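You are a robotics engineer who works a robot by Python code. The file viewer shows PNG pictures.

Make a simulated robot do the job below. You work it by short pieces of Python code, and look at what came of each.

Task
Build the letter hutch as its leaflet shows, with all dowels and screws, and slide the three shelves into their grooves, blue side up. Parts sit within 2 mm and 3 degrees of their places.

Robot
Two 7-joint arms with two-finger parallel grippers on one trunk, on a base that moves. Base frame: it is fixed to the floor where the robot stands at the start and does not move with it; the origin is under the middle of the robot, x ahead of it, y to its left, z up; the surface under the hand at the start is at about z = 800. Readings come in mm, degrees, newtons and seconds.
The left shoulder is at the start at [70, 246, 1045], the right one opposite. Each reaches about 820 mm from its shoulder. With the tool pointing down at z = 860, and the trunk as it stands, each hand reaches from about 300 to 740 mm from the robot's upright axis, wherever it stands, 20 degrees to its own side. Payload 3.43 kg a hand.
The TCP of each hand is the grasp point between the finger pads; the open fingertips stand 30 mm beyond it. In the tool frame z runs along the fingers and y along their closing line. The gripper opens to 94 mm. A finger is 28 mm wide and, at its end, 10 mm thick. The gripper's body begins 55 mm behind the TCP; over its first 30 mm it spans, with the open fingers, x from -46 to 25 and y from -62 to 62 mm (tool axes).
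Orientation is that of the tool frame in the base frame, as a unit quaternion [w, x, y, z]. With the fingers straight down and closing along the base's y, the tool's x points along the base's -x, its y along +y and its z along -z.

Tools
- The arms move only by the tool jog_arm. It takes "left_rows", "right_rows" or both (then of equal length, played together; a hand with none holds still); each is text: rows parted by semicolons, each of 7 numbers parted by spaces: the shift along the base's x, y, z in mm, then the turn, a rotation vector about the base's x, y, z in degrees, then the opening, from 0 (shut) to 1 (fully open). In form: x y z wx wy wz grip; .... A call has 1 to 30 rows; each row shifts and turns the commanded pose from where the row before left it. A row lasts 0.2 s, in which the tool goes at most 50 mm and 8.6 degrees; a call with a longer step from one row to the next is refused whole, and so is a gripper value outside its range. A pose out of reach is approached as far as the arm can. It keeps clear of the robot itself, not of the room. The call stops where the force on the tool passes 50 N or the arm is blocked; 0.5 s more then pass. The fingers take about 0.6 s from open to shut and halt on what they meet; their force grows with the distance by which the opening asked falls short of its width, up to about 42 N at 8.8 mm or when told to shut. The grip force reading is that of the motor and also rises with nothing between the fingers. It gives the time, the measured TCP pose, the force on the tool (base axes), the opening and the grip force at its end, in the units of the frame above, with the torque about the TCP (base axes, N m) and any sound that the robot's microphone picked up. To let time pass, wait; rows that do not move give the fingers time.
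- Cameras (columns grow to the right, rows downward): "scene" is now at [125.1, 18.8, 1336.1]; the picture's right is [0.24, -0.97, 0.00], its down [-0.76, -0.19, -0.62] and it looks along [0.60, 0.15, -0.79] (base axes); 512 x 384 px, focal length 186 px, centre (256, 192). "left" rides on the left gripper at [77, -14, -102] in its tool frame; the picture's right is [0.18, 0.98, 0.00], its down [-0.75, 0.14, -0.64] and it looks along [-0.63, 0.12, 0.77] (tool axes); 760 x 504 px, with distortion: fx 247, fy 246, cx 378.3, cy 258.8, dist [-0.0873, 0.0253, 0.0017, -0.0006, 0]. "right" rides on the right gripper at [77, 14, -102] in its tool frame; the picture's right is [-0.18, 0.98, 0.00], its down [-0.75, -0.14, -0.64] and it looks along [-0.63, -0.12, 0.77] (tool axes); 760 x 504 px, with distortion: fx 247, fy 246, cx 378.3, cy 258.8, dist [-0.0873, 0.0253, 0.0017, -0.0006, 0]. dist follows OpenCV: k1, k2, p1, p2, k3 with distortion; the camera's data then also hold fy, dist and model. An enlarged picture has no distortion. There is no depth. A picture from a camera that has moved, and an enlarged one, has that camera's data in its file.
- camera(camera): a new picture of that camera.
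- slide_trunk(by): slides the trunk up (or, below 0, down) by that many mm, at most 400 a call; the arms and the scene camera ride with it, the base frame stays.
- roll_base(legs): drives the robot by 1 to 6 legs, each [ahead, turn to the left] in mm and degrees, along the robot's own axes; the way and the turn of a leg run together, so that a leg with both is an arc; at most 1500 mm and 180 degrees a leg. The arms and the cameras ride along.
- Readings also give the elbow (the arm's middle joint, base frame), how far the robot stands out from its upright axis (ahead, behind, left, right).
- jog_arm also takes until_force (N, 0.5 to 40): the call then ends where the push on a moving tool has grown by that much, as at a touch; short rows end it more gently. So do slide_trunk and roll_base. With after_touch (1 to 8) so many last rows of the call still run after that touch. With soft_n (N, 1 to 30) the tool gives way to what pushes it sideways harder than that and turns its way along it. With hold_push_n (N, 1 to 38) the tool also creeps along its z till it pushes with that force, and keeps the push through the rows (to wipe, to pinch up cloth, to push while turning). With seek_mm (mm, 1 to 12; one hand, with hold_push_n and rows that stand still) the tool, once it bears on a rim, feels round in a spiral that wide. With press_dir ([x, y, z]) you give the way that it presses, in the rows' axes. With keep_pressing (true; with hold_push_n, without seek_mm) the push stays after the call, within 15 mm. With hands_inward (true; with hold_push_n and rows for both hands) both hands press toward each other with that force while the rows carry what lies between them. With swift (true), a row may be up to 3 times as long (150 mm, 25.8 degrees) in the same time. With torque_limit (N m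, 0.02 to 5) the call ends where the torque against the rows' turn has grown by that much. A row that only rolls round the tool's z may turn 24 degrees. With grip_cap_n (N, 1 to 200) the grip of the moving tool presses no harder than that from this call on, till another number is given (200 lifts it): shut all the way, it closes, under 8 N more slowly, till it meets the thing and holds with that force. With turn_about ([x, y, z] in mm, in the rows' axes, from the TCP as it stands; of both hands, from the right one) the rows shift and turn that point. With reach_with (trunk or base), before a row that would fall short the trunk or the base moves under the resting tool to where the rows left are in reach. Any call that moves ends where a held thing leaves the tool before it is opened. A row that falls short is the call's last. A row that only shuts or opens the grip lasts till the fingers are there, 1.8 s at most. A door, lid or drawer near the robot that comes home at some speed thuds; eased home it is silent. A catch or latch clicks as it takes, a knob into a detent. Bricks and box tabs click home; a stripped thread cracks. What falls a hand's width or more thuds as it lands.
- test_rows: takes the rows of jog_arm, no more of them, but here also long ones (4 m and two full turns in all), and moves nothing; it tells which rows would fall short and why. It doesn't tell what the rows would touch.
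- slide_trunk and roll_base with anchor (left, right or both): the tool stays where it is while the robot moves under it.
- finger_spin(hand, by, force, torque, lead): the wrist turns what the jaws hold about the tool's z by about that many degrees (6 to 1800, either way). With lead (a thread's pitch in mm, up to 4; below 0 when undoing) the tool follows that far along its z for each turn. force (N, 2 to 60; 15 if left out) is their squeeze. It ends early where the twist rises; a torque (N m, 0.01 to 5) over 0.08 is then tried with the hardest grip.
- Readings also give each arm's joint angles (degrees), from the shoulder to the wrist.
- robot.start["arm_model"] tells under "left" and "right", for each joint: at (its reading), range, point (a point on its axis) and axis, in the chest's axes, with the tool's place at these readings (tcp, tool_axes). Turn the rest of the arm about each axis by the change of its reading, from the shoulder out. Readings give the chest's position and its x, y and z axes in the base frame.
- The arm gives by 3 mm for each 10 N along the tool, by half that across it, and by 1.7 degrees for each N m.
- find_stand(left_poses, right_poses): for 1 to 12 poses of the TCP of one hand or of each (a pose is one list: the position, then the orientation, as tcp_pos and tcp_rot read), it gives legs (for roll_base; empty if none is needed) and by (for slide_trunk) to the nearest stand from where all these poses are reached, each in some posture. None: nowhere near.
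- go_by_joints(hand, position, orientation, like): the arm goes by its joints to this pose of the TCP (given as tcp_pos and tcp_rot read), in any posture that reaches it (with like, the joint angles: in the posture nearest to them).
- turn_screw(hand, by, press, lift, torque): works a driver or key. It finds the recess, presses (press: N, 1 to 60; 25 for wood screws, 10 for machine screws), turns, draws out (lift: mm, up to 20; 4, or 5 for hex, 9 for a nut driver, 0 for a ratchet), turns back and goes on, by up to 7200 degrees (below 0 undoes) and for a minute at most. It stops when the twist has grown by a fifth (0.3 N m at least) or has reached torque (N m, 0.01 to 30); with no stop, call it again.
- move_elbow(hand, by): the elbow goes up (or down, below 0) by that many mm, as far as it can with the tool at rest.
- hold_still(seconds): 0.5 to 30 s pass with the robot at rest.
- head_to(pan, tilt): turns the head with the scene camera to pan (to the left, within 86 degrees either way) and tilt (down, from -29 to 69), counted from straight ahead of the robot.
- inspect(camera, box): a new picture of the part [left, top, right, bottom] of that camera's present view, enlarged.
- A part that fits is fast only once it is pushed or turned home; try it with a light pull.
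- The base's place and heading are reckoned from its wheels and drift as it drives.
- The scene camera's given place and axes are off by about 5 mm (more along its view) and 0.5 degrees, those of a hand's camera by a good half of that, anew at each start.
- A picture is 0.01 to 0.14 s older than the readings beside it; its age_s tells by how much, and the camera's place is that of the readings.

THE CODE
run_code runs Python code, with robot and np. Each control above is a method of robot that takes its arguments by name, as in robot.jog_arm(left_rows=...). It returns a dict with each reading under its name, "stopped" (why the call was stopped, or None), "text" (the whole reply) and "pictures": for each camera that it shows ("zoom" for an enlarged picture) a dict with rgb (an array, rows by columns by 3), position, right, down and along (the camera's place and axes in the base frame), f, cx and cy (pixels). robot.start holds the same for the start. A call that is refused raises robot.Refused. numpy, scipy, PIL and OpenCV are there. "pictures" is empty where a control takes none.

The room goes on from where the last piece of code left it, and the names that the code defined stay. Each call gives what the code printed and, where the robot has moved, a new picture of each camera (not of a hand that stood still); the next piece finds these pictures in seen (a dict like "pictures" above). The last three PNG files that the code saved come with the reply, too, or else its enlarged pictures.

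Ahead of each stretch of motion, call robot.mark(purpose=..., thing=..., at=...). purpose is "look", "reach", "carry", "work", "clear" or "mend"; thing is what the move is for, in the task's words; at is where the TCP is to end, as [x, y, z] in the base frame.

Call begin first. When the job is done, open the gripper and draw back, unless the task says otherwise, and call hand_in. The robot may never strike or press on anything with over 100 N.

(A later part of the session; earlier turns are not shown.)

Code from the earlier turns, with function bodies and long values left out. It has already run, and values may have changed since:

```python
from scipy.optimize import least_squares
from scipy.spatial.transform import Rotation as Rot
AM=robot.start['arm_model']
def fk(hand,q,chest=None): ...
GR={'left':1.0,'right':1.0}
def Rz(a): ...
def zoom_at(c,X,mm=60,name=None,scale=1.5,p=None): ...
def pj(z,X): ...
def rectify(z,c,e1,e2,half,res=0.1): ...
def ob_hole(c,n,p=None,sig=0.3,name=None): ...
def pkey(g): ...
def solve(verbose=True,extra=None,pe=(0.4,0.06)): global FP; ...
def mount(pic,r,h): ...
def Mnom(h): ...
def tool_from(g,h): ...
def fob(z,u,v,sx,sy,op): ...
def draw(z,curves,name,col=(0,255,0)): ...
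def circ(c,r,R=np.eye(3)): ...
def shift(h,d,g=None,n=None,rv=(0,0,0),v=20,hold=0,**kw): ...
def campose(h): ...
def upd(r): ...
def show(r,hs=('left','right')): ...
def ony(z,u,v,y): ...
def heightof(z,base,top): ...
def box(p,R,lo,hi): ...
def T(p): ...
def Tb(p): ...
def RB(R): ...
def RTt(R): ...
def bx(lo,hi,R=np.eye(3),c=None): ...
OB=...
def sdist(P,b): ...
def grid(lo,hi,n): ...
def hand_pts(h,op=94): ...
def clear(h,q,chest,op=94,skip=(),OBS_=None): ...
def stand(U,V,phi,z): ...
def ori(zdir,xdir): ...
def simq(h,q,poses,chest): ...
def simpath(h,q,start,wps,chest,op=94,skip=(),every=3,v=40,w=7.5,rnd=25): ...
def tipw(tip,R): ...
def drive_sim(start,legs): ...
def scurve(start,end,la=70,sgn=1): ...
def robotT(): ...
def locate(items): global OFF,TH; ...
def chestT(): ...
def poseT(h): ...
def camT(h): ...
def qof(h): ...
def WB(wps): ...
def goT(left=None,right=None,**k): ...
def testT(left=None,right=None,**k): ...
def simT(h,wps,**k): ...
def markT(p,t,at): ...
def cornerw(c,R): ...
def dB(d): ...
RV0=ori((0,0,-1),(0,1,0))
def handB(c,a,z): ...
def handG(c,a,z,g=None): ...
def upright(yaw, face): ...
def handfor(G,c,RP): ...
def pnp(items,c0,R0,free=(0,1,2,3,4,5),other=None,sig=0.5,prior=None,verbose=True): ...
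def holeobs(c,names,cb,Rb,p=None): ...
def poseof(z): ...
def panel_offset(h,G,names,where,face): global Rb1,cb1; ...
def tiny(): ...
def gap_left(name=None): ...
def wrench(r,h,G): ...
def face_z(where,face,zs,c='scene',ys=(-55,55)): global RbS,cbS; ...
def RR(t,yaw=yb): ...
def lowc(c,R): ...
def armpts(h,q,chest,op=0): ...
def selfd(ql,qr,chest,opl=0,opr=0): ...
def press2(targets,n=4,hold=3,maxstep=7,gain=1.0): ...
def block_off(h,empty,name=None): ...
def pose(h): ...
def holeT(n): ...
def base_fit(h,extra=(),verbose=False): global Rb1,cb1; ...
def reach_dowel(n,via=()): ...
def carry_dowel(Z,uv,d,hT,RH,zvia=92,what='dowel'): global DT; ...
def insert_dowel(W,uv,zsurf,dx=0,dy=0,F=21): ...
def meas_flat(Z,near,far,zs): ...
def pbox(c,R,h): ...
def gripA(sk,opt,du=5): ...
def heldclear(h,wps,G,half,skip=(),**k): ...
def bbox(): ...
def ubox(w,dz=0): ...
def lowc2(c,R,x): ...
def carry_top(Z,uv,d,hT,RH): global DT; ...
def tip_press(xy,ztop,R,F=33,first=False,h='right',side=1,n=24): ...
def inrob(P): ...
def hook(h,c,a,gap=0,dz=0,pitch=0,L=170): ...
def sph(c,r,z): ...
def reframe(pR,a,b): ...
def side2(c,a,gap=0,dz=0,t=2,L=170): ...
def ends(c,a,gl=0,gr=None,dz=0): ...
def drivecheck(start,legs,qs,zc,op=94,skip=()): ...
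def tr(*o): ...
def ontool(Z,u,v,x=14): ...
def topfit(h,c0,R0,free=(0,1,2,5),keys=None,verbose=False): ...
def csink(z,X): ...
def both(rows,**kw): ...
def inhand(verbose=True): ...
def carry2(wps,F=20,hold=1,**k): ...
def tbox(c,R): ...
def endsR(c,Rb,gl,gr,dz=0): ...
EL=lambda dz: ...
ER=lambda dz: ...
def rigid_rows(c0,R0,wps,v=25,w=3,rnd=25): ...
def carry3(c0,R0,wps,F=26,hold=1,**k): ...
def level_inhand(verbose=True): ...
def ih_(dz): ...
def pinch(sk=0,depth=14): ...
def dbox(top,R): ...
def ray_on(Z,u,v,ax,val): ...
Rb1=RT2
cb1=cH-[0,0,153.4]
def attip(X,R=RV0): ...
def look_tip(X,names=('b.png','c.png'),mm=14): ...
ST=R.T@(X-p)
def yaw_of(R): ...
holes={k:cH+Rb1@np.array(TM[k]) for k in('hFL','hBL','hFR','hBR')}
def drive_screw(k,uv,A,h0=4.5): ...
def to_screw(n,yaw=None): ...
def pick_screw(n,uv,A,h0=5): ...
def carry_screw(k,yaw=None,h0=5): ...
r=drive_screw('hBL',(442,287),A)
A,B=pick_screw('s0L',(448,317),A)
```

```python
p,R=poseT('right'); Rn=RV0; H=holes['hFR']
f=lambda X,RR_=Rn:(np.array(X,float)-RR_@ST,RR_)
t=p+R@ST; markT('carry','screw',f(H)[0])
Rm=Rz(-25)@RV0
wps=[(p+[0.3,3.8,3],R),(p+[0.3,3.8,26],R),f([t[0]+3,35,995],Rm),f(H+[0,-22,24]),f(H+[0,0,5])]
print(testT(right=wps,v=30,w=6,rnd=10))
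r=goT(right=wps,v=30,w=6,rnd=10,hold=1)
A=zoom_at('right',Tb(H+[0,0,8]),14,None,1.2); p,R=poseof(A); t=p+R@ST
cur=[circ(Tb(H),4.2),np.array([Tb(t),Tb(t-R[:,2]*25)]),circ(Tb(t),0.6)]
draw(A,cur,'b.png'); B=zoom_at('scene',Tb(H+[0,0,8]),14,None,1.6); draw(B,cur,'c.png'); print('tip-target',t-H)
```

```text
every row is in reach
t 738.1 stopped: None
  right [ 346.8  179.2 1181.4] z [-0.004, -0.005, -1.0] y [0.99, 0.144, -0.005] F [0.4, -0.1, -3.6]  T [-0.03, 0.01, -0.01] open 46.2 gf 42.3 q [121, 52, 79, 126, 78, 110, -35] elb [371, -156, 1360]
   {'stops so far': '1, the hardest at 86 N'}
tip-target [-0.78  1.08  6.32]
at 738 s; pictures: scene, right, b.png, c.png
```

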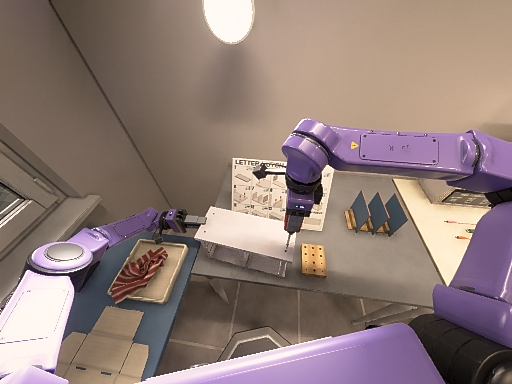

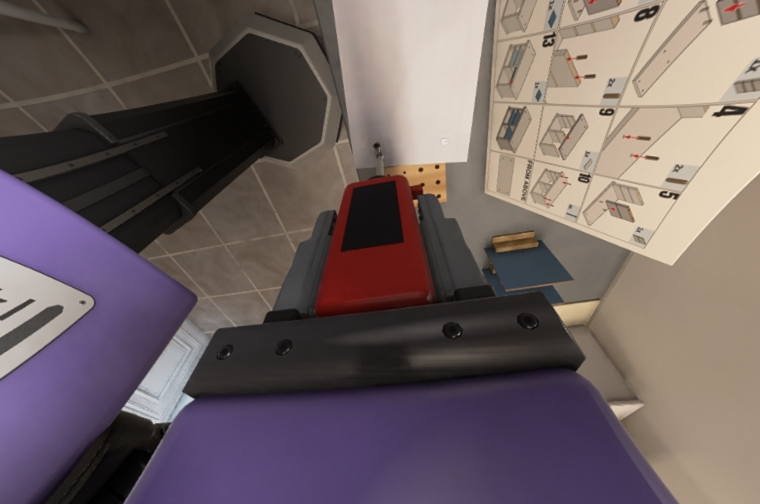

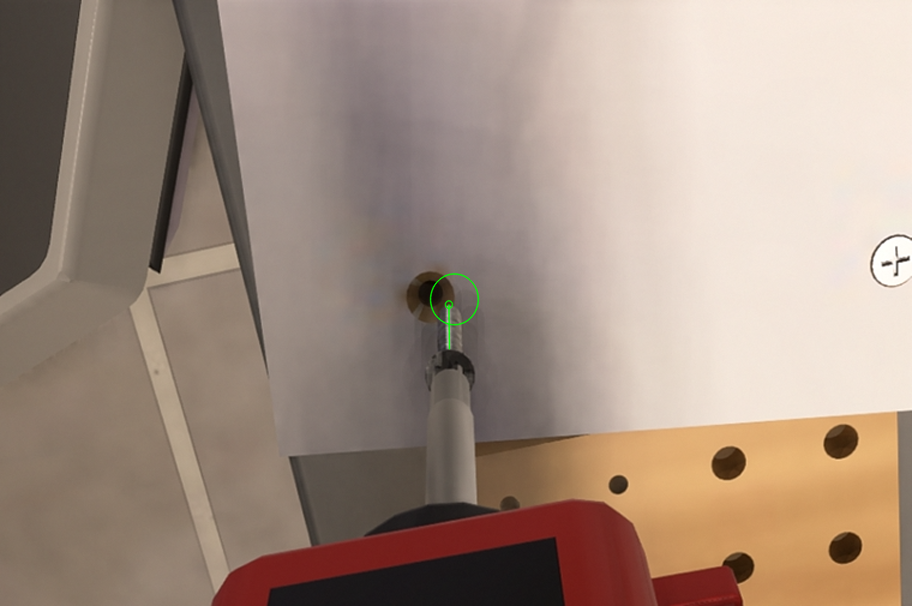

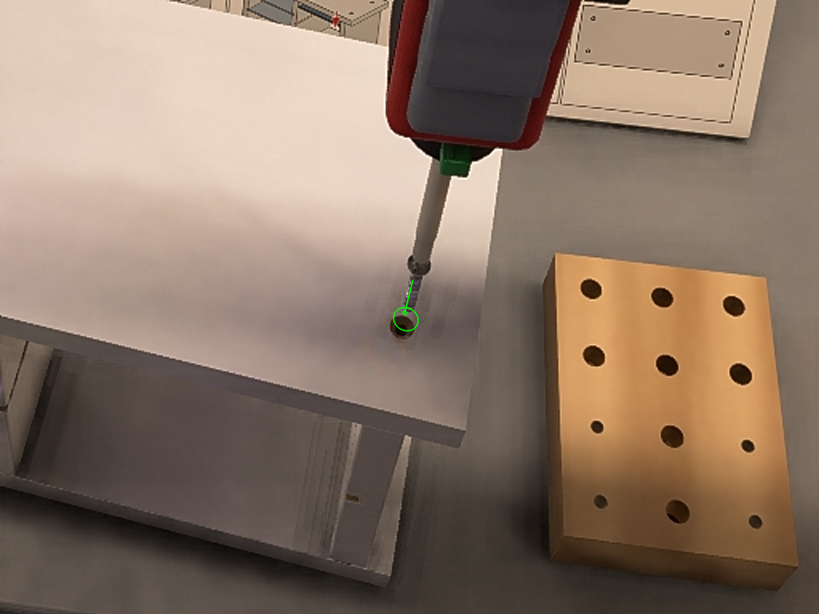

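```python
r=drive_screw('hFR',(430,297),A)
zoom_at('left',Tb(holes['hFR']+[-4,0,0]),8,'a.png',1.2)
```

```text
corr [-3.36  0.16 -1.82]
t 738.9 stopped: None
  right [ 343.6  180.  1179. ] z [-0.004, -0.005, -1.0] y [0.99, 0.144, -0.005] F [-0.2, -0.4, -2.5]  T [0.02, 0.0, 0.0] open 46.2 gf 41.6 q [121, 52, 79, 127, 78, 110, -34] elb [371, -156, 1358]
   {'stops so far': '1, the hardest at 86 N'}
t 768.5 stopped: the driver has come to a stand: the screw is home, or wants a harder push
  left [368.4 507.3 971.3] z [0.214, -0.977, -0.017] y [-0.002, 0.017, -1.0] F [0.5, -0.4, -9.3]  T [0.6, -0.04, -0.08] open 15.8 gf 41.2 q [78, 28, 49, 50, 60, -107, -8] elb [78, 617, 1192]
  right [ 345.9  173.7 1145.1] z [-0.013, 0.024, -1.0] y [0.986, 0.168, -0.009] F [0.2, -0.2, -3.6]  T [0.01, 0.03, 0.01] open 46.2 gf 42.2 q [117, 55, 76, 130, 76, 103, -33] elb [372, -165, 1342]
   {'stops so far': '1, the hardest at 86 N', 'turned': 0.0}
bit tip [0.66 0.37 2.53]
at 769 s; pictures: scene, right, left, b.png, c.png, a.png
```

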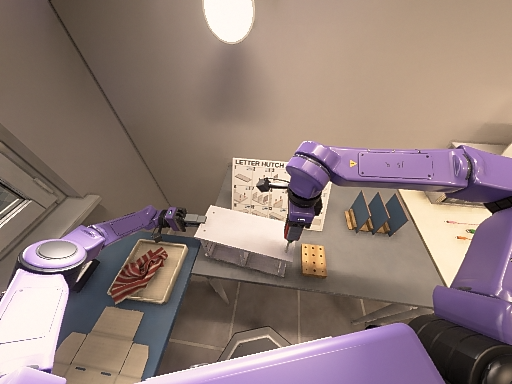

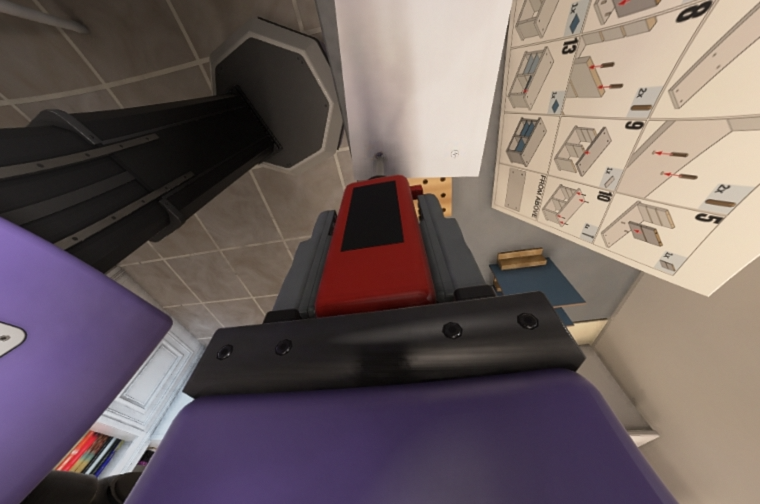

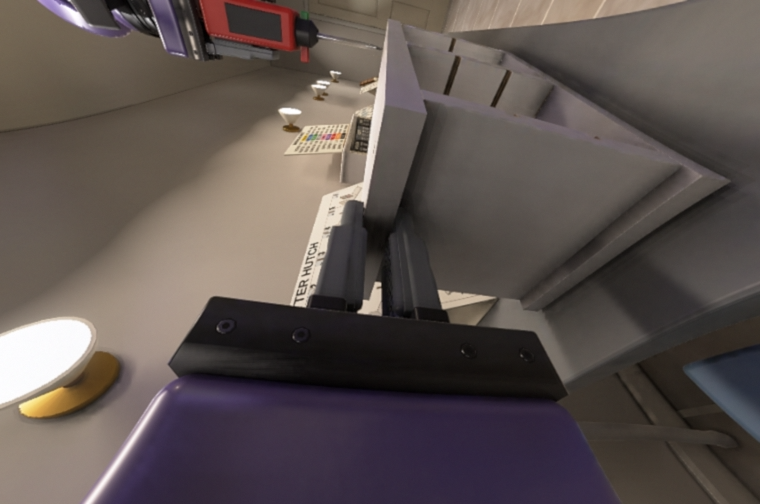

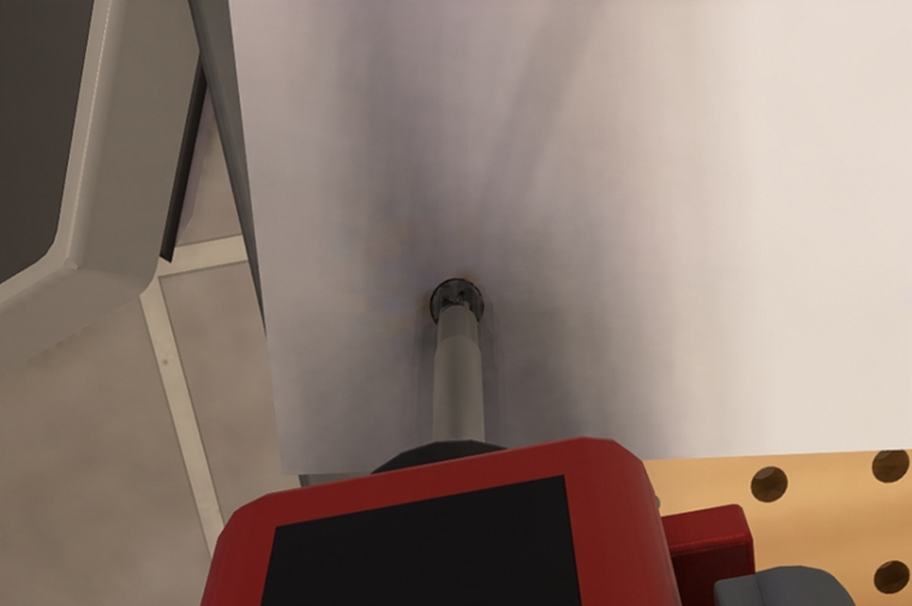

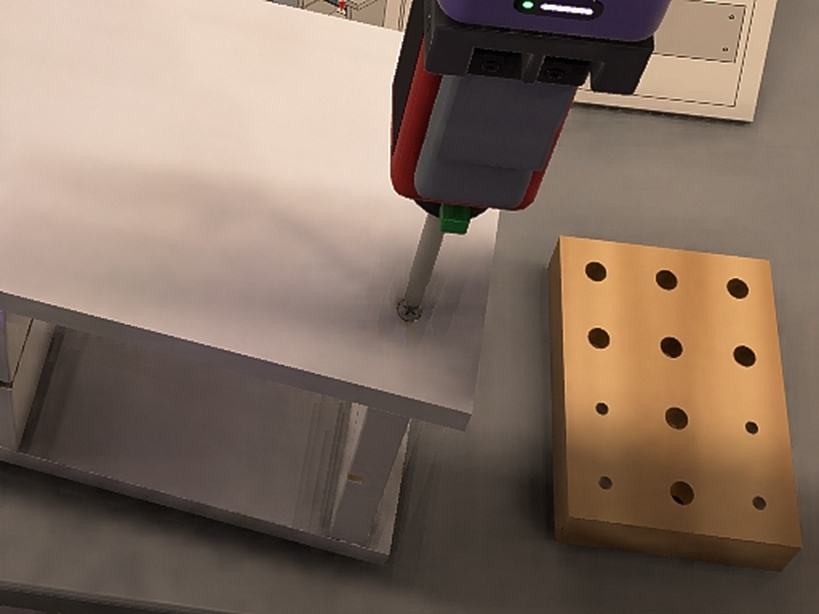

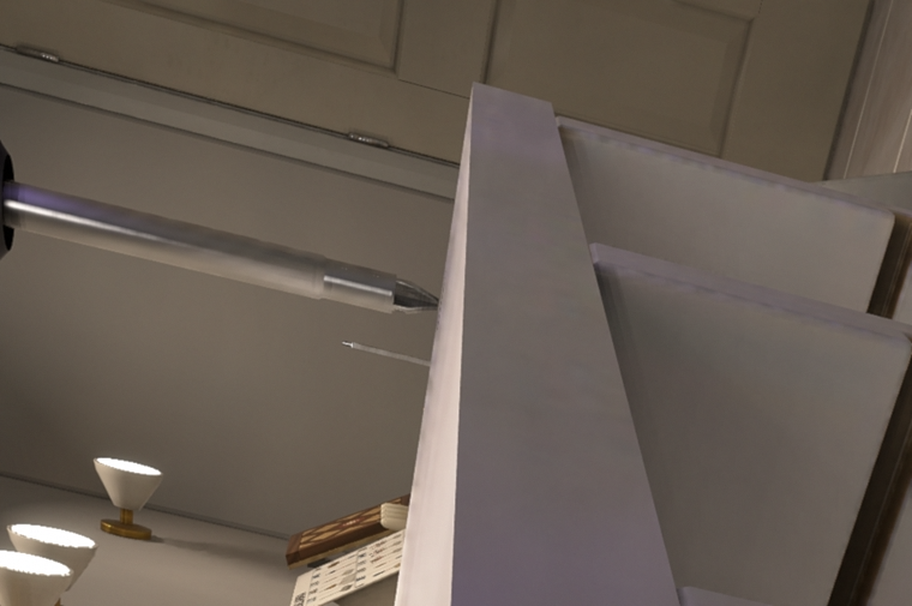

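```python
print(r['text'][:1500])
A=zoom_at('left',Tb(cb1+Rb1@np.array([-70,160,-10])),30,'a.png',1.2)
print(poseT('left'),camT('left'),chestT())
```

```text
t: 768.5
left_tcp_pos: [368.4, 507.3, 971.3]
left_tcp_rot: [0.076, -0.076, 0.709, -0.697]
left_force: [0.5, -0.4, -9.3]
left_wrist_torque: [0.6, -0.04, -0.08]
left_opening: 15.8
left_grasp_force: 41.2
left_joint angles: [78.0, 28.5, 49.2, 50.0, 59.6, -106.8, -7.9]
left_elbow: [77.7, 616.9, 1192.3]
right_tcp_pos: [345.9, 173.7, 1145.1]
right_tcp_rot: [-0.013, 0.645, 0.764, 0.005]
right_force: [0.2, -0.2, -3.6]
right_wrist_torque: [0.01, 0.03, 0.01]
right_opening: 46.2
right_grasp_force: 42.2
right_joint angles: [117.4, 55.4, 76.2, 130.5, 75.6, 103.3, -32.8]
right_elbow: [371.8, -165.3, 1342.0]
trunk travel left (down, up): [-841.0, -1.0]
robot x, y, heading: [-50.7, 147.1, 26.5]
stands out: [633.0, 272.0, 439.0, 537.0]
chest position: [-50.7, 147.5, 1262.2]
chest axes: [[0.896, 0.4441, -0.0014], [-0.4441, 0.896, 0.0001], [0.0013, 0.0005, 1.0]]
head pan, tilt: [-10.1, 48.1]
stops so far: 1, the hardest at 86 N
turned: 0.0
stopped: the driver has come to a stand: the screw is home, or wants a harder push
(array([439.78, 438.87, 971.63]), array([[-1.  ,  0.  ,  0.06],
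       [-0.06,  0.02, -1.  ],
       [-0.  , -1.  , -0.02]])) (array([439.81, 438.8 , 971.72]), array([[-1.  ,  0.  ,  0.06],
       [-0.06,  0.02, -1.  ],
       [-0.  , -1.  , -0.02]])) (array([ -28.36,  145.29, 1262.2 ]), array([[ 0.95, -0.31,  0.  ],
       [ 0.31,  0.95,  0.  ],
       [ 0.  ,  0.  ,  1.  ]]))
at 769 s; pictures: a.png
```

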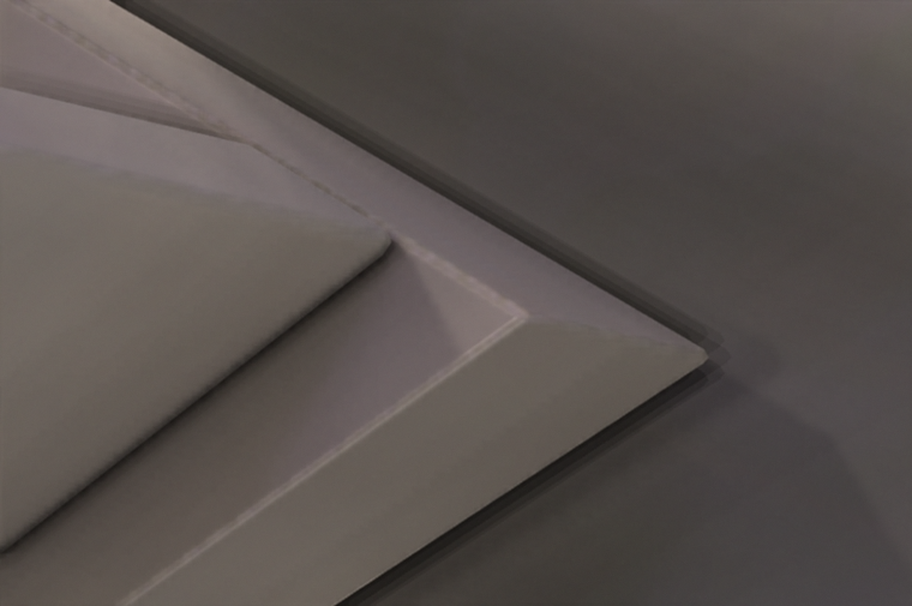

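```python
p,R=poseT('right'); markT('clear','screwdriver',p+[0,0,30])
gl=GR['left']; gr=GR['right']; print(gl,gr)
L=';'.join(['0 0 %.2f 0 0 0 %g'%(d,gl) for d in (0,-2.4,-2.4,-2,-1.4,-0.8,0,0,0)])
Rr=';'.join(['0 0 %.2f 0 0 0 %g'%(d,gr) for d in (4,6,8,8,4,0,0,0,0)])
r=upd(robot.jog_arm(left_rows=L,right_rows=Rr)); show(r)
A=zoom_at('left',Tb(cb1+Rb1@np.array([-70,152,0])),18,'a.png',1.2)
B=zoom_at('right',Tb(holes['hFR']+[-4,0,0]),14,'b.png',1.2)
```

```text
0.0 0.0
t 770.4 stopped: None
  left [367.6 507.6 963.9] z [0.216, -0.976, 0.003] y [-0.003, -0.003, -1.0] F [-0.8, 3.1, -4.1] [-0.53, 2.9, -4.13] T [0.1, -0.03, -0.03] open 15.8 gf 42.2 q [76, 27, 50, 47, 61, -109, -6] elb [79, 613, 1178]
  right [ 343.8  174.3 1174.2] z [-0.011, 0.025, -1.0] y [0.986, 0.168, -0.006] F [0.5, 0.0, -3.0] [-0.27, -0.39, -3.22] T [0.0, 0.0, -0.01] open 46.2 gf 42.3 q [121, 55, 78, 129, 78, 107, -35] elb [367, -166, 1354]
   {'stops so far': '1, the hardest at 86 N'}
at 770 s; pictures: scene, right, left, a.png, b.png
```

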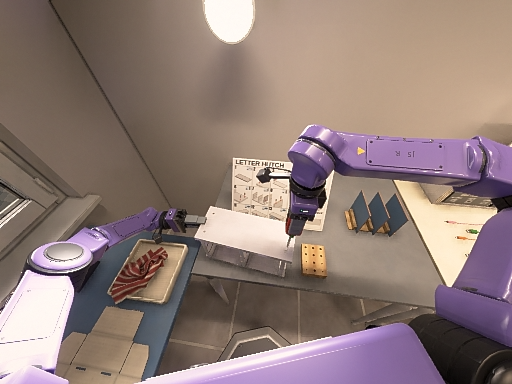

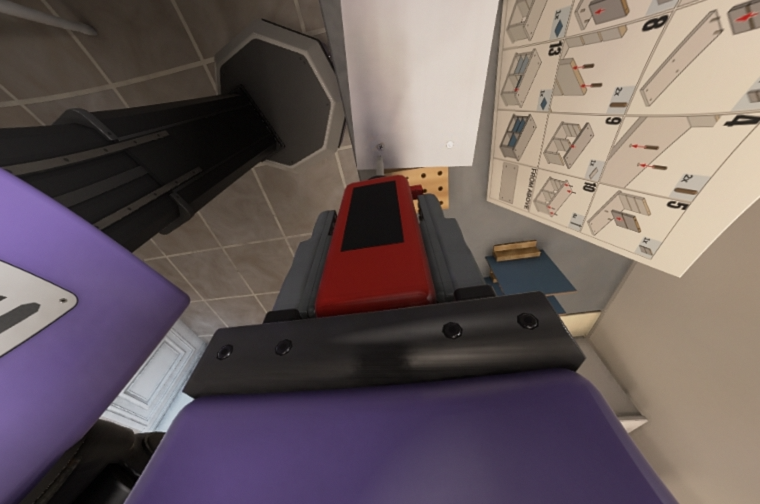

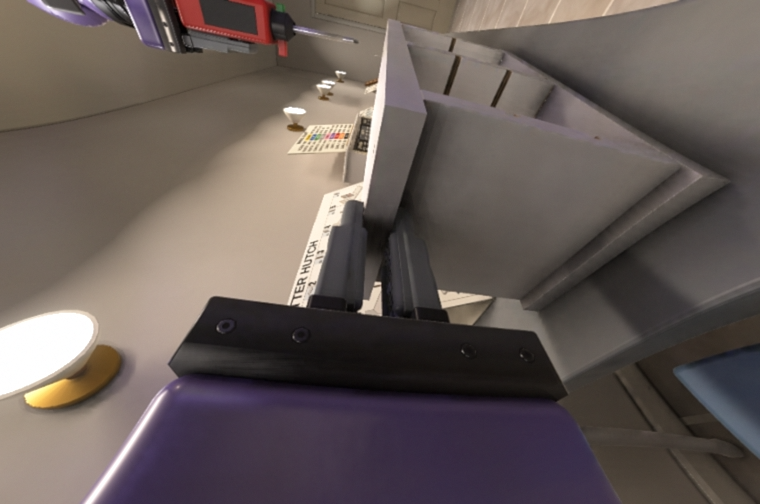

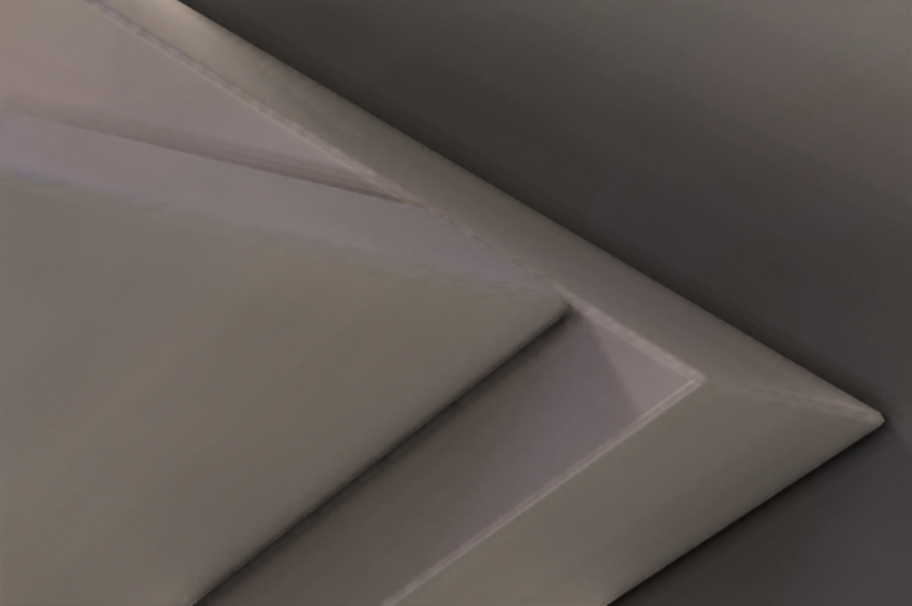

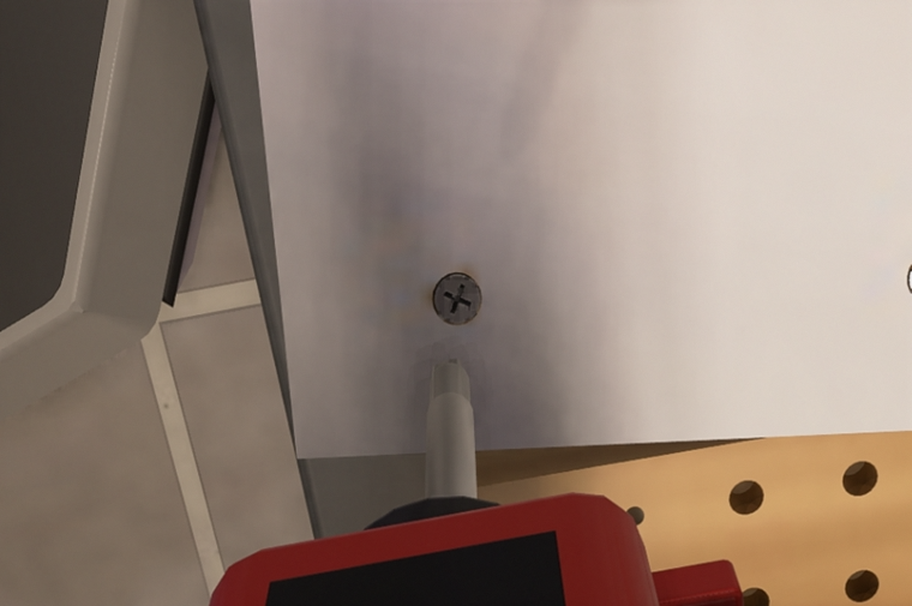

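```python
print(OB.keys() if isinstance(OB,dict) else OB)
tiny()
```

```text
dict_keys(['leaflet', 'foot', 'prop', 'table', 'wall', 'blue', 'tray', 'holder', 'red', 'yellow', 'rack', 'block', 'cream', 'base', 'hifi', 'lamp', 'prop2', 'B', 'D', 'A', 'chart', 'T'])
at 770 s; pictures: t.png
```

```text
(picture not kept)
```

```python
for k,b in OB.items(): print(k,(b[0]-b[1]).round(),(b[0]+b[1]).round())
print(AM['right']['range']); print(fk('right',qof('right'))[2].round(), fk('right',qof('right'))[0])
A=zoom_at('scene',Tb([585,200,850]),170,'a.png',1.6)
B=zoom_at('scene',Tb([636,-282,880]),130,'b.png',1.6)
```

```text
leaflet [632. -60. 787.] [ 636.  360. 1087.]
foot [558. -60. 802.] [753. 360. 807.]
prop [640. 262. 802.] [ 753.  268. 1000.]
table [ 308. -492.  778.] [960. 468. 802.]
wall [  968. -1500.     0.] [1100. 1500. 2500.]
blue [-600.  480.  700.] [ 468. 1100.  768.]
tray [ 60. 505. 760.] [420. 780. 800.]
holder [832. -99. 802.] [901.  90. 878.]
red [852. -65. 876.] [ 886.  -21. 1032.]
yellow [849.  19. 877.] [ 883.   53. 1002.]
rack [ 565. -365.  802.] [ 712. -205.  948.]
block [353. -53. 802.] [476.  39. 847.]
cream [  300. -1400.   770.] [ 962. -500.  806.]
base [350.  88. 801.] [490. 412. 816.]
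hifi [  740. -1100.   800.] [ 960. -660. 1050.]
lamp [ 780.  250. 1400.] [ 970.  500. 1700.]
prop2 [640.  30. 802.] [ 753.   38. 1000.]
B [363. 386. 816.] [503. 402. 956.]
D [352. 246. 816.] [492. 262. 956.]
A [339. 102. 816.] [479. 118. 956.]
chart [  780. -1100.  1050.] [ 900. -700. 1400.]
T [355.  83. 956.] [495. 423. 970.]
[[-66.0, 170.0], [-23.0, 147.0], [-147.0, 147.0], [2.0, 144.0], [-164.0, 164.0], [-164.0, 164.0], [-172.0, 172.0]]
[[  70. -177.    0.]
 [  70. -246.    0.]
 [ 113. -317.   26.]
 [ 236. -467.   92.]
 [ 295. -373.  103.]
 [ 365. -157.  102.]
 [ 365. -156.   47.]] [ 365.59 -152.01  -87.72]
at 770 s; pictures: a.png, b.png
```

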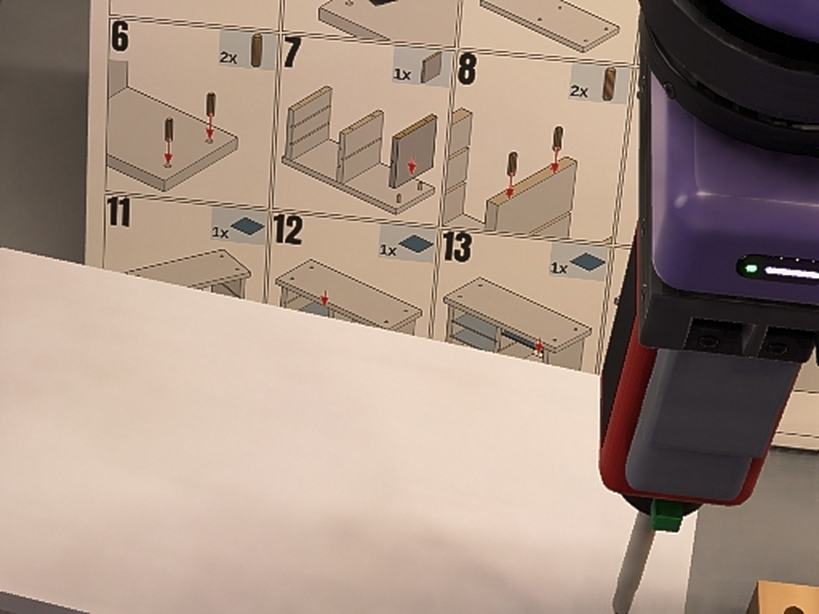

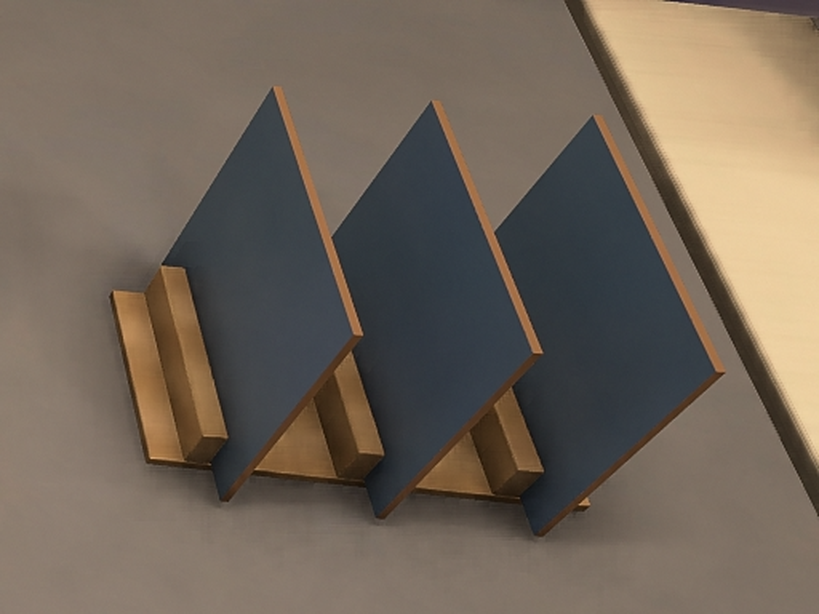

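```python
from scipy.ndimage import map_coordinates, gaussian_filter1d
ZS=[zoom_at('scene',Tb([636,v,878]),100,n,2) for v,n in((-212,'a.png'),(-282,'b.png'),(-352,'c.png'))]
print({k:(v if k!='rgb' else v.shape) for k,v in ZS[0].items()})
```

```text
{'position': array([  71.8,  193.2, 1558.2]), 'right': array([ 0.28, -0.96,  0.  ]), 'down': array([-0.71, -0.21, -0.67]), 'along': array([ 0.64,  0.19, -0.74]), 'f': 1113.6, 'cx': -365.0, 'cy': 72.0, 'age_s': 0.038, 'rgb': (384, 512, 3), 'cam': 'scene', 's': 2}
at 770 s; pictures: a.png, b.png, c.png
```

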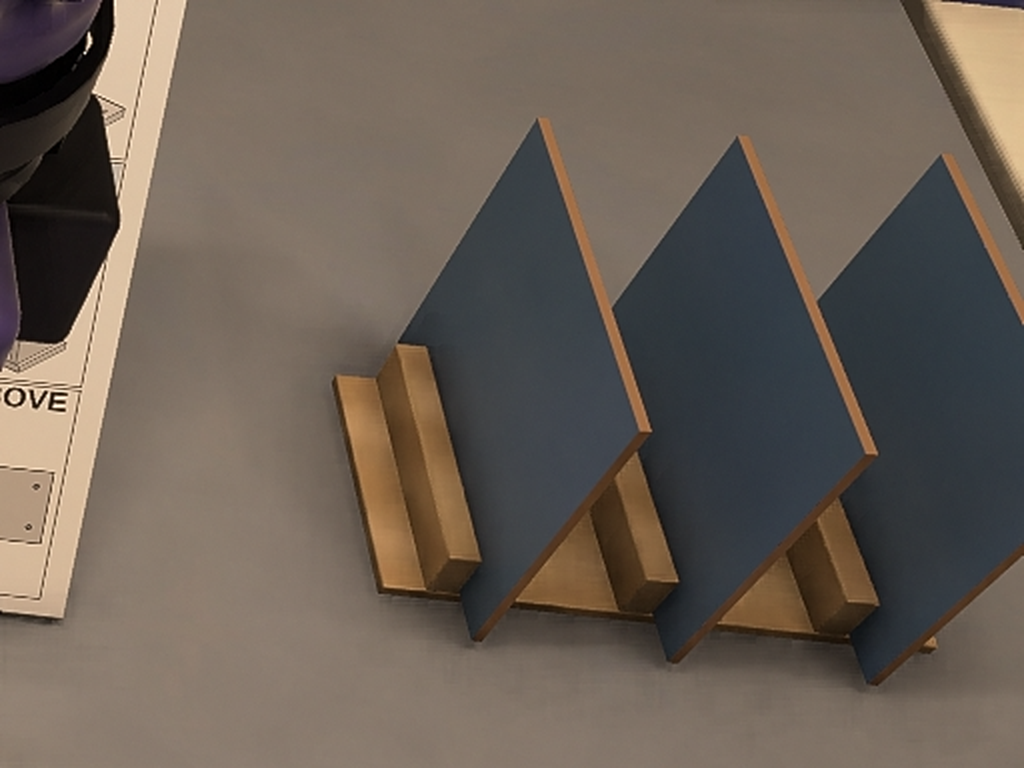

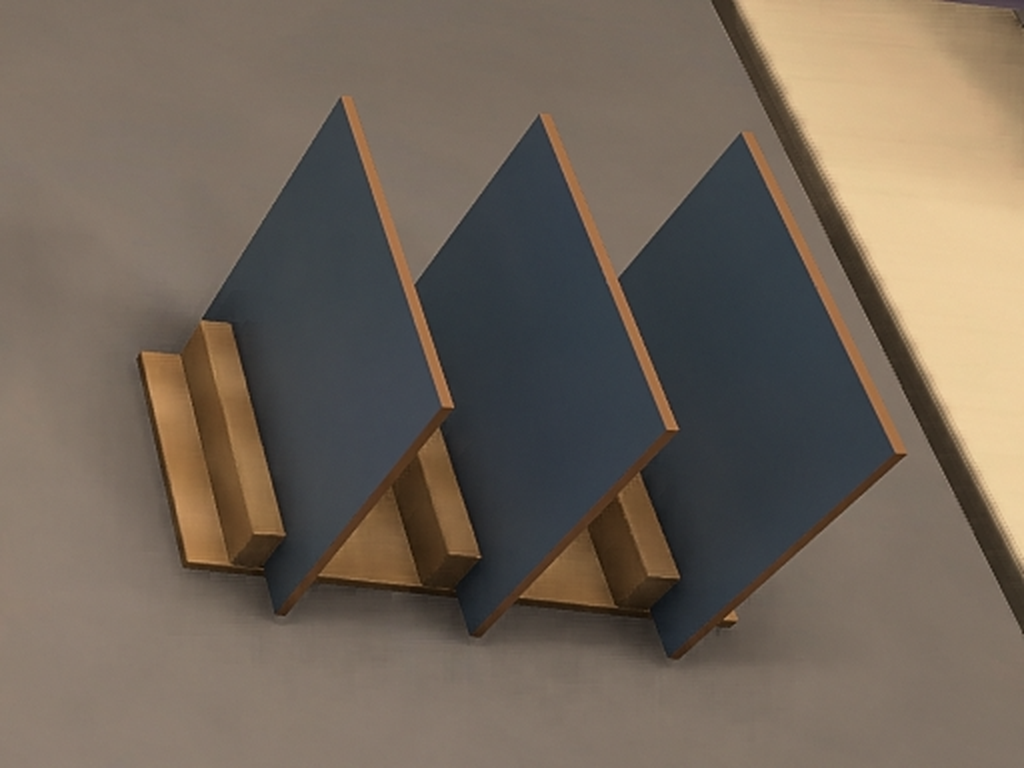

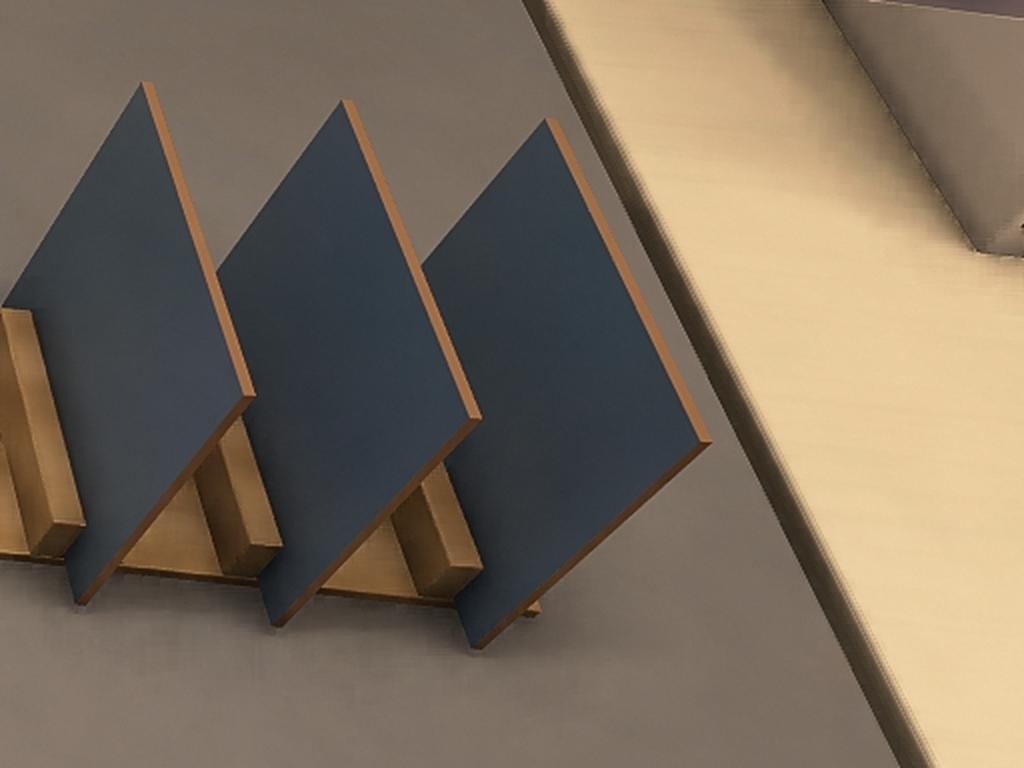

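```python
def edgepts(z,A,B,n=12,srch=4,lin=True):
    """model edge A-B (table frame) -> observed edge points (zoom px, scaled by s) and normals"""
    im=z.get('_lin')
    if im is None: im=z['_lin']=(z['rgb']/255.)**(2.2 if lin else 1)
    s=z['s']; ts=np.linspace(0,1,n); X=np.array(A)[None]*(1-ts[:,None])+np.array(B)[None]*ts[:,None]
    uv=pj(z,np.array([Tb(x) for x in X]))/s; d=uv[-1]-uv[0]; L=np.linalg.norm(d); d/=L; nn=np.array([-d[1],d[0]]); out=[]
    o=np.arange(-srch,srch+.01,.1); hw=min(4,L/n/2+.5); al=np.linspace(-hw,hw,7)
    for t,c in zip(ts,uv):
        P=c[None,None]+o[:,None,None]*nn+al[None,:,None]*d-0.5
        if P.min()<1 or P[...,0].max()>im.shape[1]-2 or P[...,1].max()>im.shape[0]-2: continue
        pr=np.stack([map_coordinates(im[...,k],[P[...,1],P[...,0]],order=1).mean(1) for k in range(3)],1)
        g=np.linalg.norm(gaussian_filter1d(pr,5,axis=0,order=1,mode='nearest'),axis=1)/(pr.mean()+.01)
        i=int(np.argmax(g*np.exp(-(o/srch)**2*.7)))
        while 0<i<len(o)-1 and max(g[i-1],g[i+1])>g[i]: i+=1 if g[i+1]>g[i-1] else -1
        if i in(0,len(o)-1) or g[i]<0.002: continue
        w=g[max(i-8,0):i+9]; oo=o[max(i-8,0):i+9]; w=np.clip(w-0.5*g[i],0,None)
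        out.append((t,c+nn*(w@oo/w.sum()),nn))
    return out
def edgefit(model,x0,free,srchs=(5,3,2),prior=None,verbose=True):
    """model(x)-> list of (zoom,A,B,n)"""
    x=np.array(x0,float); free=list(free)
    for sr in srchs:
        obs=[edgepts(z,A,B,n,sr) for z,A,B,n in model(x)]
        def f(v):
            y=x.copy(); y[free]=v; r=[]
            for (z,A,B,n),ob in zip(model(y),obs):
                if not ob: continue
                a,b=pj(z,np.array([Tb(A),Tb(B)]))/z['s']; d=(b-a)/np.linalg.norm(b-a); nn=np.array([-d[1],d[0]])
                r+=[(p-a)@nn/0.3 for t,p,_ in ob]
            if prior is not None: r+=list(((y-np.array(x0))/np.array(prior))[free])
            return np.array(r)
        s=least_squares(f,x[free],loss='soft_l1',f_scale=1); x[free]=s.x
    sd=np.zeros(len(x)); sd[free]=np.sqrt(np.diag(np.linalg.pinv(s.jac.T@s.jac)))
    if verbose:
        i=0; rr=[]
        for ob in obs: rr.append(round(float(np.median(s.fun[i:i+len(ob)])*.3),2) if ob else None); i+=len(ob)
        print('x',x.round(2).tolist(),'\nsd',sd.round(2).tolist(),'\nres px',rr)
    return x
def showmodel(m,z,name): draw(z,[np.array([Tb(A),Tb(B)]) for zz,A,B,n in m if zz is z],name)
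z=ZS[1]
# first guess from corners
px={0:((342,97),(441,407),(277,615)),1:((540,114),(666,429),(473,636)),2:((743,132),(894,454),(672,658))}
def rackX(x,k,u,h,t=0):
    R=Rot.from_rotvec(np.radians(x[3:6])).as_matrix(); return x[:3]+R@np.array([u*x[6],-k*x[9]-t*x[8],h*x[7]])
def f0(v):
    x=np.r_[v[:2],807,0,0,v[2],v[3],v[4],4,70]
    return np.concatenate([pj(z,Tb(rackX(x,k,u,h)))[0]-np.array(p) for k in px for p,(u,h) in zip(px[k],((1,1),(0,1),(0,0)))])
s=least_squares(f0,[567,-210,0,139,139]); print(s.x,s.fun.round(1))
v=s.x; x0=np.r_[v[:2],807,0,0,v[2],v[3],v[4],4,70]
def rackmodel(x,z=z):
    m=[]
    for k in range(3):
        P=lambda *a:rackX(x,k,*a)
        m+=[(z,P(.05,1),P(.95,1),14),(z,P(0,.05),P(0,.95),14),(z,P(1,.5),P(1,.95),10),(z,P(.02,0),P(.12,0),4),(z,P(.05,1,1),P(.45,1,1),8),(z,P(0,.05,1),P(0,.12,1),3)]
    return m
x1=edgefit(rackmodel,x0,[0,1,5,6,7,8,9],srchs=(3,2,2))
x2=edgefit(rackmodel,x1,[0,1,2,3,4,5,6,7,8],srchs=(2,2))
showmodel(rackmodel(x2),z,'a.png')
```

```text
[ 568.45 -211.71   -0.03  140.09  137.58] [ 0.1 -0.9  1.3 -0.6  0.5 -1.5  0.1  0.4  0.5  1.  -0.6 -0.1 -1.5  1.1  0.8  0.1 -1.5  0.6]
x [567.61, -210.66, 807.0, 0.0, 0.0, 0.17, 139.29, 139.37, 3.75, 70.02] 
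sd [0.1, 0.07, 0.0, 0.0, 0.0, 0.03, 0.13, 0.11, 0.05, 0.03] 
res px [-0.05, 0.0, 0.01, -0.06, 0.01, 0.04, -0.01, 0.05, 0.01, -0.0, 0.06, -0.12, 0.05, -0.0, -0.04, 0.06, 0.01, -0.15]
x [567.55, -210.46, 807.31, 0.01, -0.17, 0.23, 139.16, 139.15, 3.83, 70.02] 
sd [0.3, 0.28, 0.53, 0.04, 0.05, 0.03, 0.16, 0.22, 0.06, 0.0] 
res px [0.01, -0.01, 0.01, -0.03, -0.0, 0.1, 0.01, 0.01, 0.01, -0.0, 0.02, -0.02, 0.02, 0.0, -0.02, 0.01, -0.04, 0.03]
at 770 s; pictures: a.png
```

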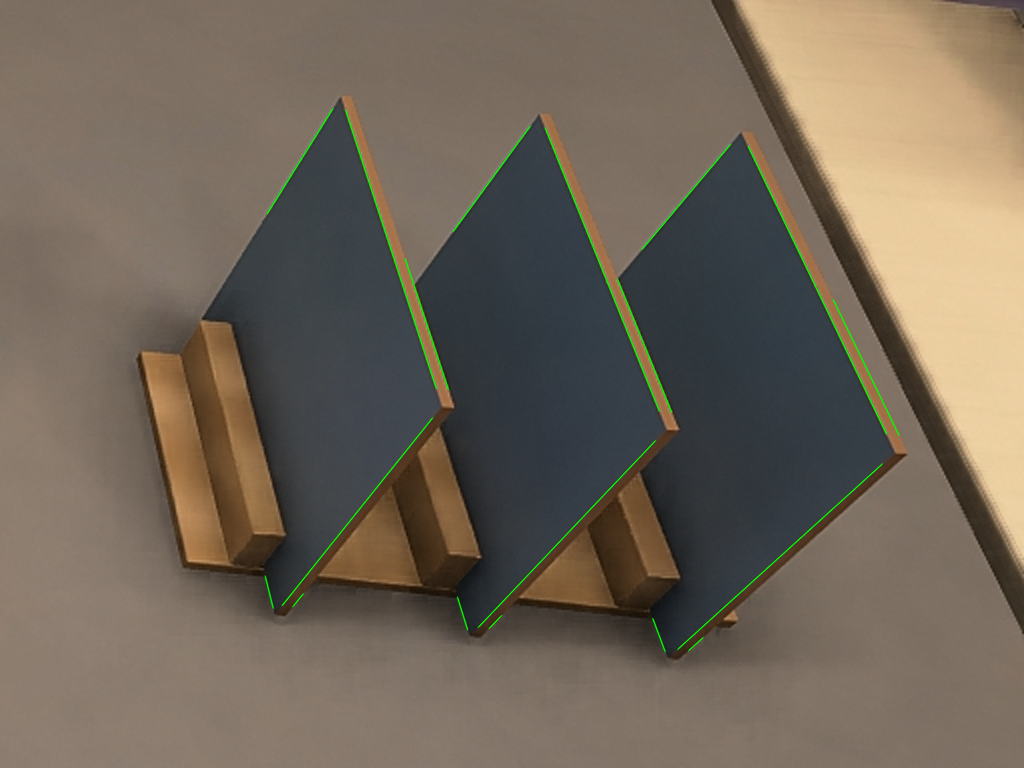

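```python
RK=x2.copy(); RK[:3]=[567.6,-210.6,807]; RK[3:6]=[0,0,0.2]
SH=69.6
def rackpose(k,mode='front'):
    R=Rz(RK[5]); c=RK[:3]+R@np.array([SH,-70*k-2,SH])
    sx=R@np.array([1,0,0.]) if mode=='front' else np.array([0,0,-1.]); sz=R@np.array([0,1,0.])
    return c,np.stack([sx,np.cross(sz,sx),sz],1)
SLOT={0:(72.3,45.5),1:(72.3,93.5),2:(-72.3,69.5)}
def slotpose(i,back=0): return cb1+Rb1@np.array([-back,*SLOT[i]]),Rb1
def gripS(al,y0=0,d=-8,s=1):
    z=np.array([np.cos(np.radians(al)),np.sin(np.radians(al)),0]); return np.array([-SH+d,y0,0]),ori(z,np.cross([0,0,s],z))
def hand_at(cR,g): return cR[0]+cR[1]@g[0],cR[1]@g[1]
_m=AM['right']; _P=np.array(_m['point'],float); _A=np.array(_m['axis'],float); _A/=np.linalg.norm(_A,axis=1)[:,None]; _at=np.array(_m['at'],float); _lo,_hi=np.array(_m['range']).T
_K=[np.array([[0,-a[2],a[1]],[a[2],0,-a[0]],[-a[1],a[0],0]]) for a in _A]; _K2=[k@k for k in _K]; _tcp=np.array(_m['tcp'],float); _TA=np.array(_m['tool_axes']).T
def fkf(q):
    R=np.eye(3); t=np.zeros(3); pts=np.zeros((7,3)); ax=np.zeros((7,3)); a=np.radians(q-_at); s,c=np.sin(a),np.cos(a)
    for i in range(7):
        pts[i]=R@_P[i]+t; ax[i]=R@_A[i]; R=R@(np.eye(3)+s[i]*_K[i]+(1-c[i])*_K2[i]); t=pts[i]-R@_P[i]
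    return R@_tcp+t,R@_TA,pts,ax
def ikf(p,R,q,qref=None,it=25,kn=0.0):
    q=np.array(q,float)
    for n in range(it):
        t,Tm,pts,ax=fkf(q); E=R@Tm.T; w=0.5*np.array([E[2,1]-E[1,2],E[0,2]-E[2,0],E[1,0]-E[0,1]]); sn=np.linalg.norm(w); ang=np.arctan2(sn,(np.trace(E)-1)/2)
        w=w/max(sn,1e-9)*ang; e=np.r_[p-t,w*200]
        if np.linalg.norm(e)<0.2 and (kn==0 or n>3): break
        J=np.r_[np.cross(ax,t-pts).T,ax.T*200]; Ji=J.T@np.linalg.inv(J@J.T+25*np.eye(6)); dq=np.degrees(Ji@e)
        if kn and n<it-6: dq+=(np.eye(7)-Ji@J)@(kn*(qref-q))
        m=np.abs(dq).max(); q=np.clip(q+dq*min(1,20/max(m,1e-9)),_lo,_hi)
    return q,np.linalg.norm(e)
def wristonly(st,zc,pR):
    c,A=stand(*st,zc); p=A.T@(pR[0]-c); R=A.T@pR[1]; return p,R,p-R[:,2]*190
print(np.linalg.norm(_P[3]-_P[1]),np.linalg.norm(_P[5]-_P[3]),np.linalg.norm(_tcp-_P[5]))
qn=np.array([60,40,40,90,0,60,0.])
for q4 in (2,20,40,60,144):
    q=qn.copy(); q[3]=q4; pts=fkf(q)[2]; print(q4,np.linalg.norm(pts[5]-pts[1]))
res=[]
for mode,als in (('front',(15,30,45,60)),('top',(-15,0,15,30))):
  for al in als:
    g=gripS(al,y0=(-25 if al>20 and mode=='front' else 0))
    Ps=[hand_at(rackpose(k,mode),g) for k in (0,2)]+[hand_at(slotpose(i,b),g) for i in (0,2) for b in (0,150)]
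    best=[]
    for U in range(-300,60,20):
      for V in range(-100,200,20):
        for ph in range(-40,45,10):
          for zc in (1045,1100,1160):
            W=[wristonly((U,V,ph),zc,x) for x in Ps]; d=[np.linalg.norm(w[2]-[70,-246,0]) for w in W]
            xm=min(w[2][0] for w in W[2:])
            best.append((max(d),xm,U,V,ph,zc))
    b=np.array(best)
    for xm in (120,170,220):
        bb=b[b[:,1]>xm]; 
        if len(bb): print(mode,al,xm,bb[np.argmin(bb[:,0])].round())
tiny()
```

```text
291.0708161255608 335.7142832826747 190.00010526312875
2 624.9029766773562
20 624.8225184425955
40 606.7951076355524
60 570.438069748612
144 252.7973926858561
front 15 120 [ 425.  127. -100.  100.   40. 1045.]
front 15 170 [ 437.  171. -140.   80.   40. 1045.]
front 15 220 [ 466.  227. -180.   40.   40. 1045.]
front 30 120 [ 400.  143. -120.   40.   40. 1045.]
front 30 170 [ 415.  171. -140.   20.   40. 1045.]
front 30 220 [ 449.  230. -200.    0.   40. 1045.]
front 45 120 [ 389.  133. -100.   20.   40. 1045.]
front 45 170 [ 412.  177. -140.    0.   40. 1045.]
front 45 220 [ 437.  220. -180.  -20.   40. 1045.]
front 60 120 [ 378.  121.  -60.    0.   40. 1045.]
front 60 170 [ 405.  177. -100.  -40.   40. 1045.]
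front 60 220 [ 436.  221. -140.  -60.   40. 1045.]
top -15 120 [ 522.  137.  -20.  100.   40. 1045.]
top -15 170 [ 532.  180.  -60.   80.   40. 1045.]
top -15 220 [ 555.  224. -100.   60.   40. 1045.]
top 0 120 [ 530.  122.  -20.   60.   40. 1045.]
top 0 170 [ 546.  179.  -60.   20.   40. 1045.]
top 0 220 [ 571.  235. -100.  -20.   40. 1045.]
top 15 120 [ 545.  143.  -20.  -20.   40. 1045.]
top 15 170 [ 556.  171.  -40.  -40.   40. 1045.]
top 15 220 [ 584.  227.  -80.  -80.   40. 1045.]
top 30 120 [ 547.  133.    0.  -60.   40. 1045.]
top 30 170 [ 569.  174.  -20. -100.   40. 1045.]
top 30 220 [ 611.  220.  -80. -100.   40. 1100.]
at 770 s; pictures: t.png
```

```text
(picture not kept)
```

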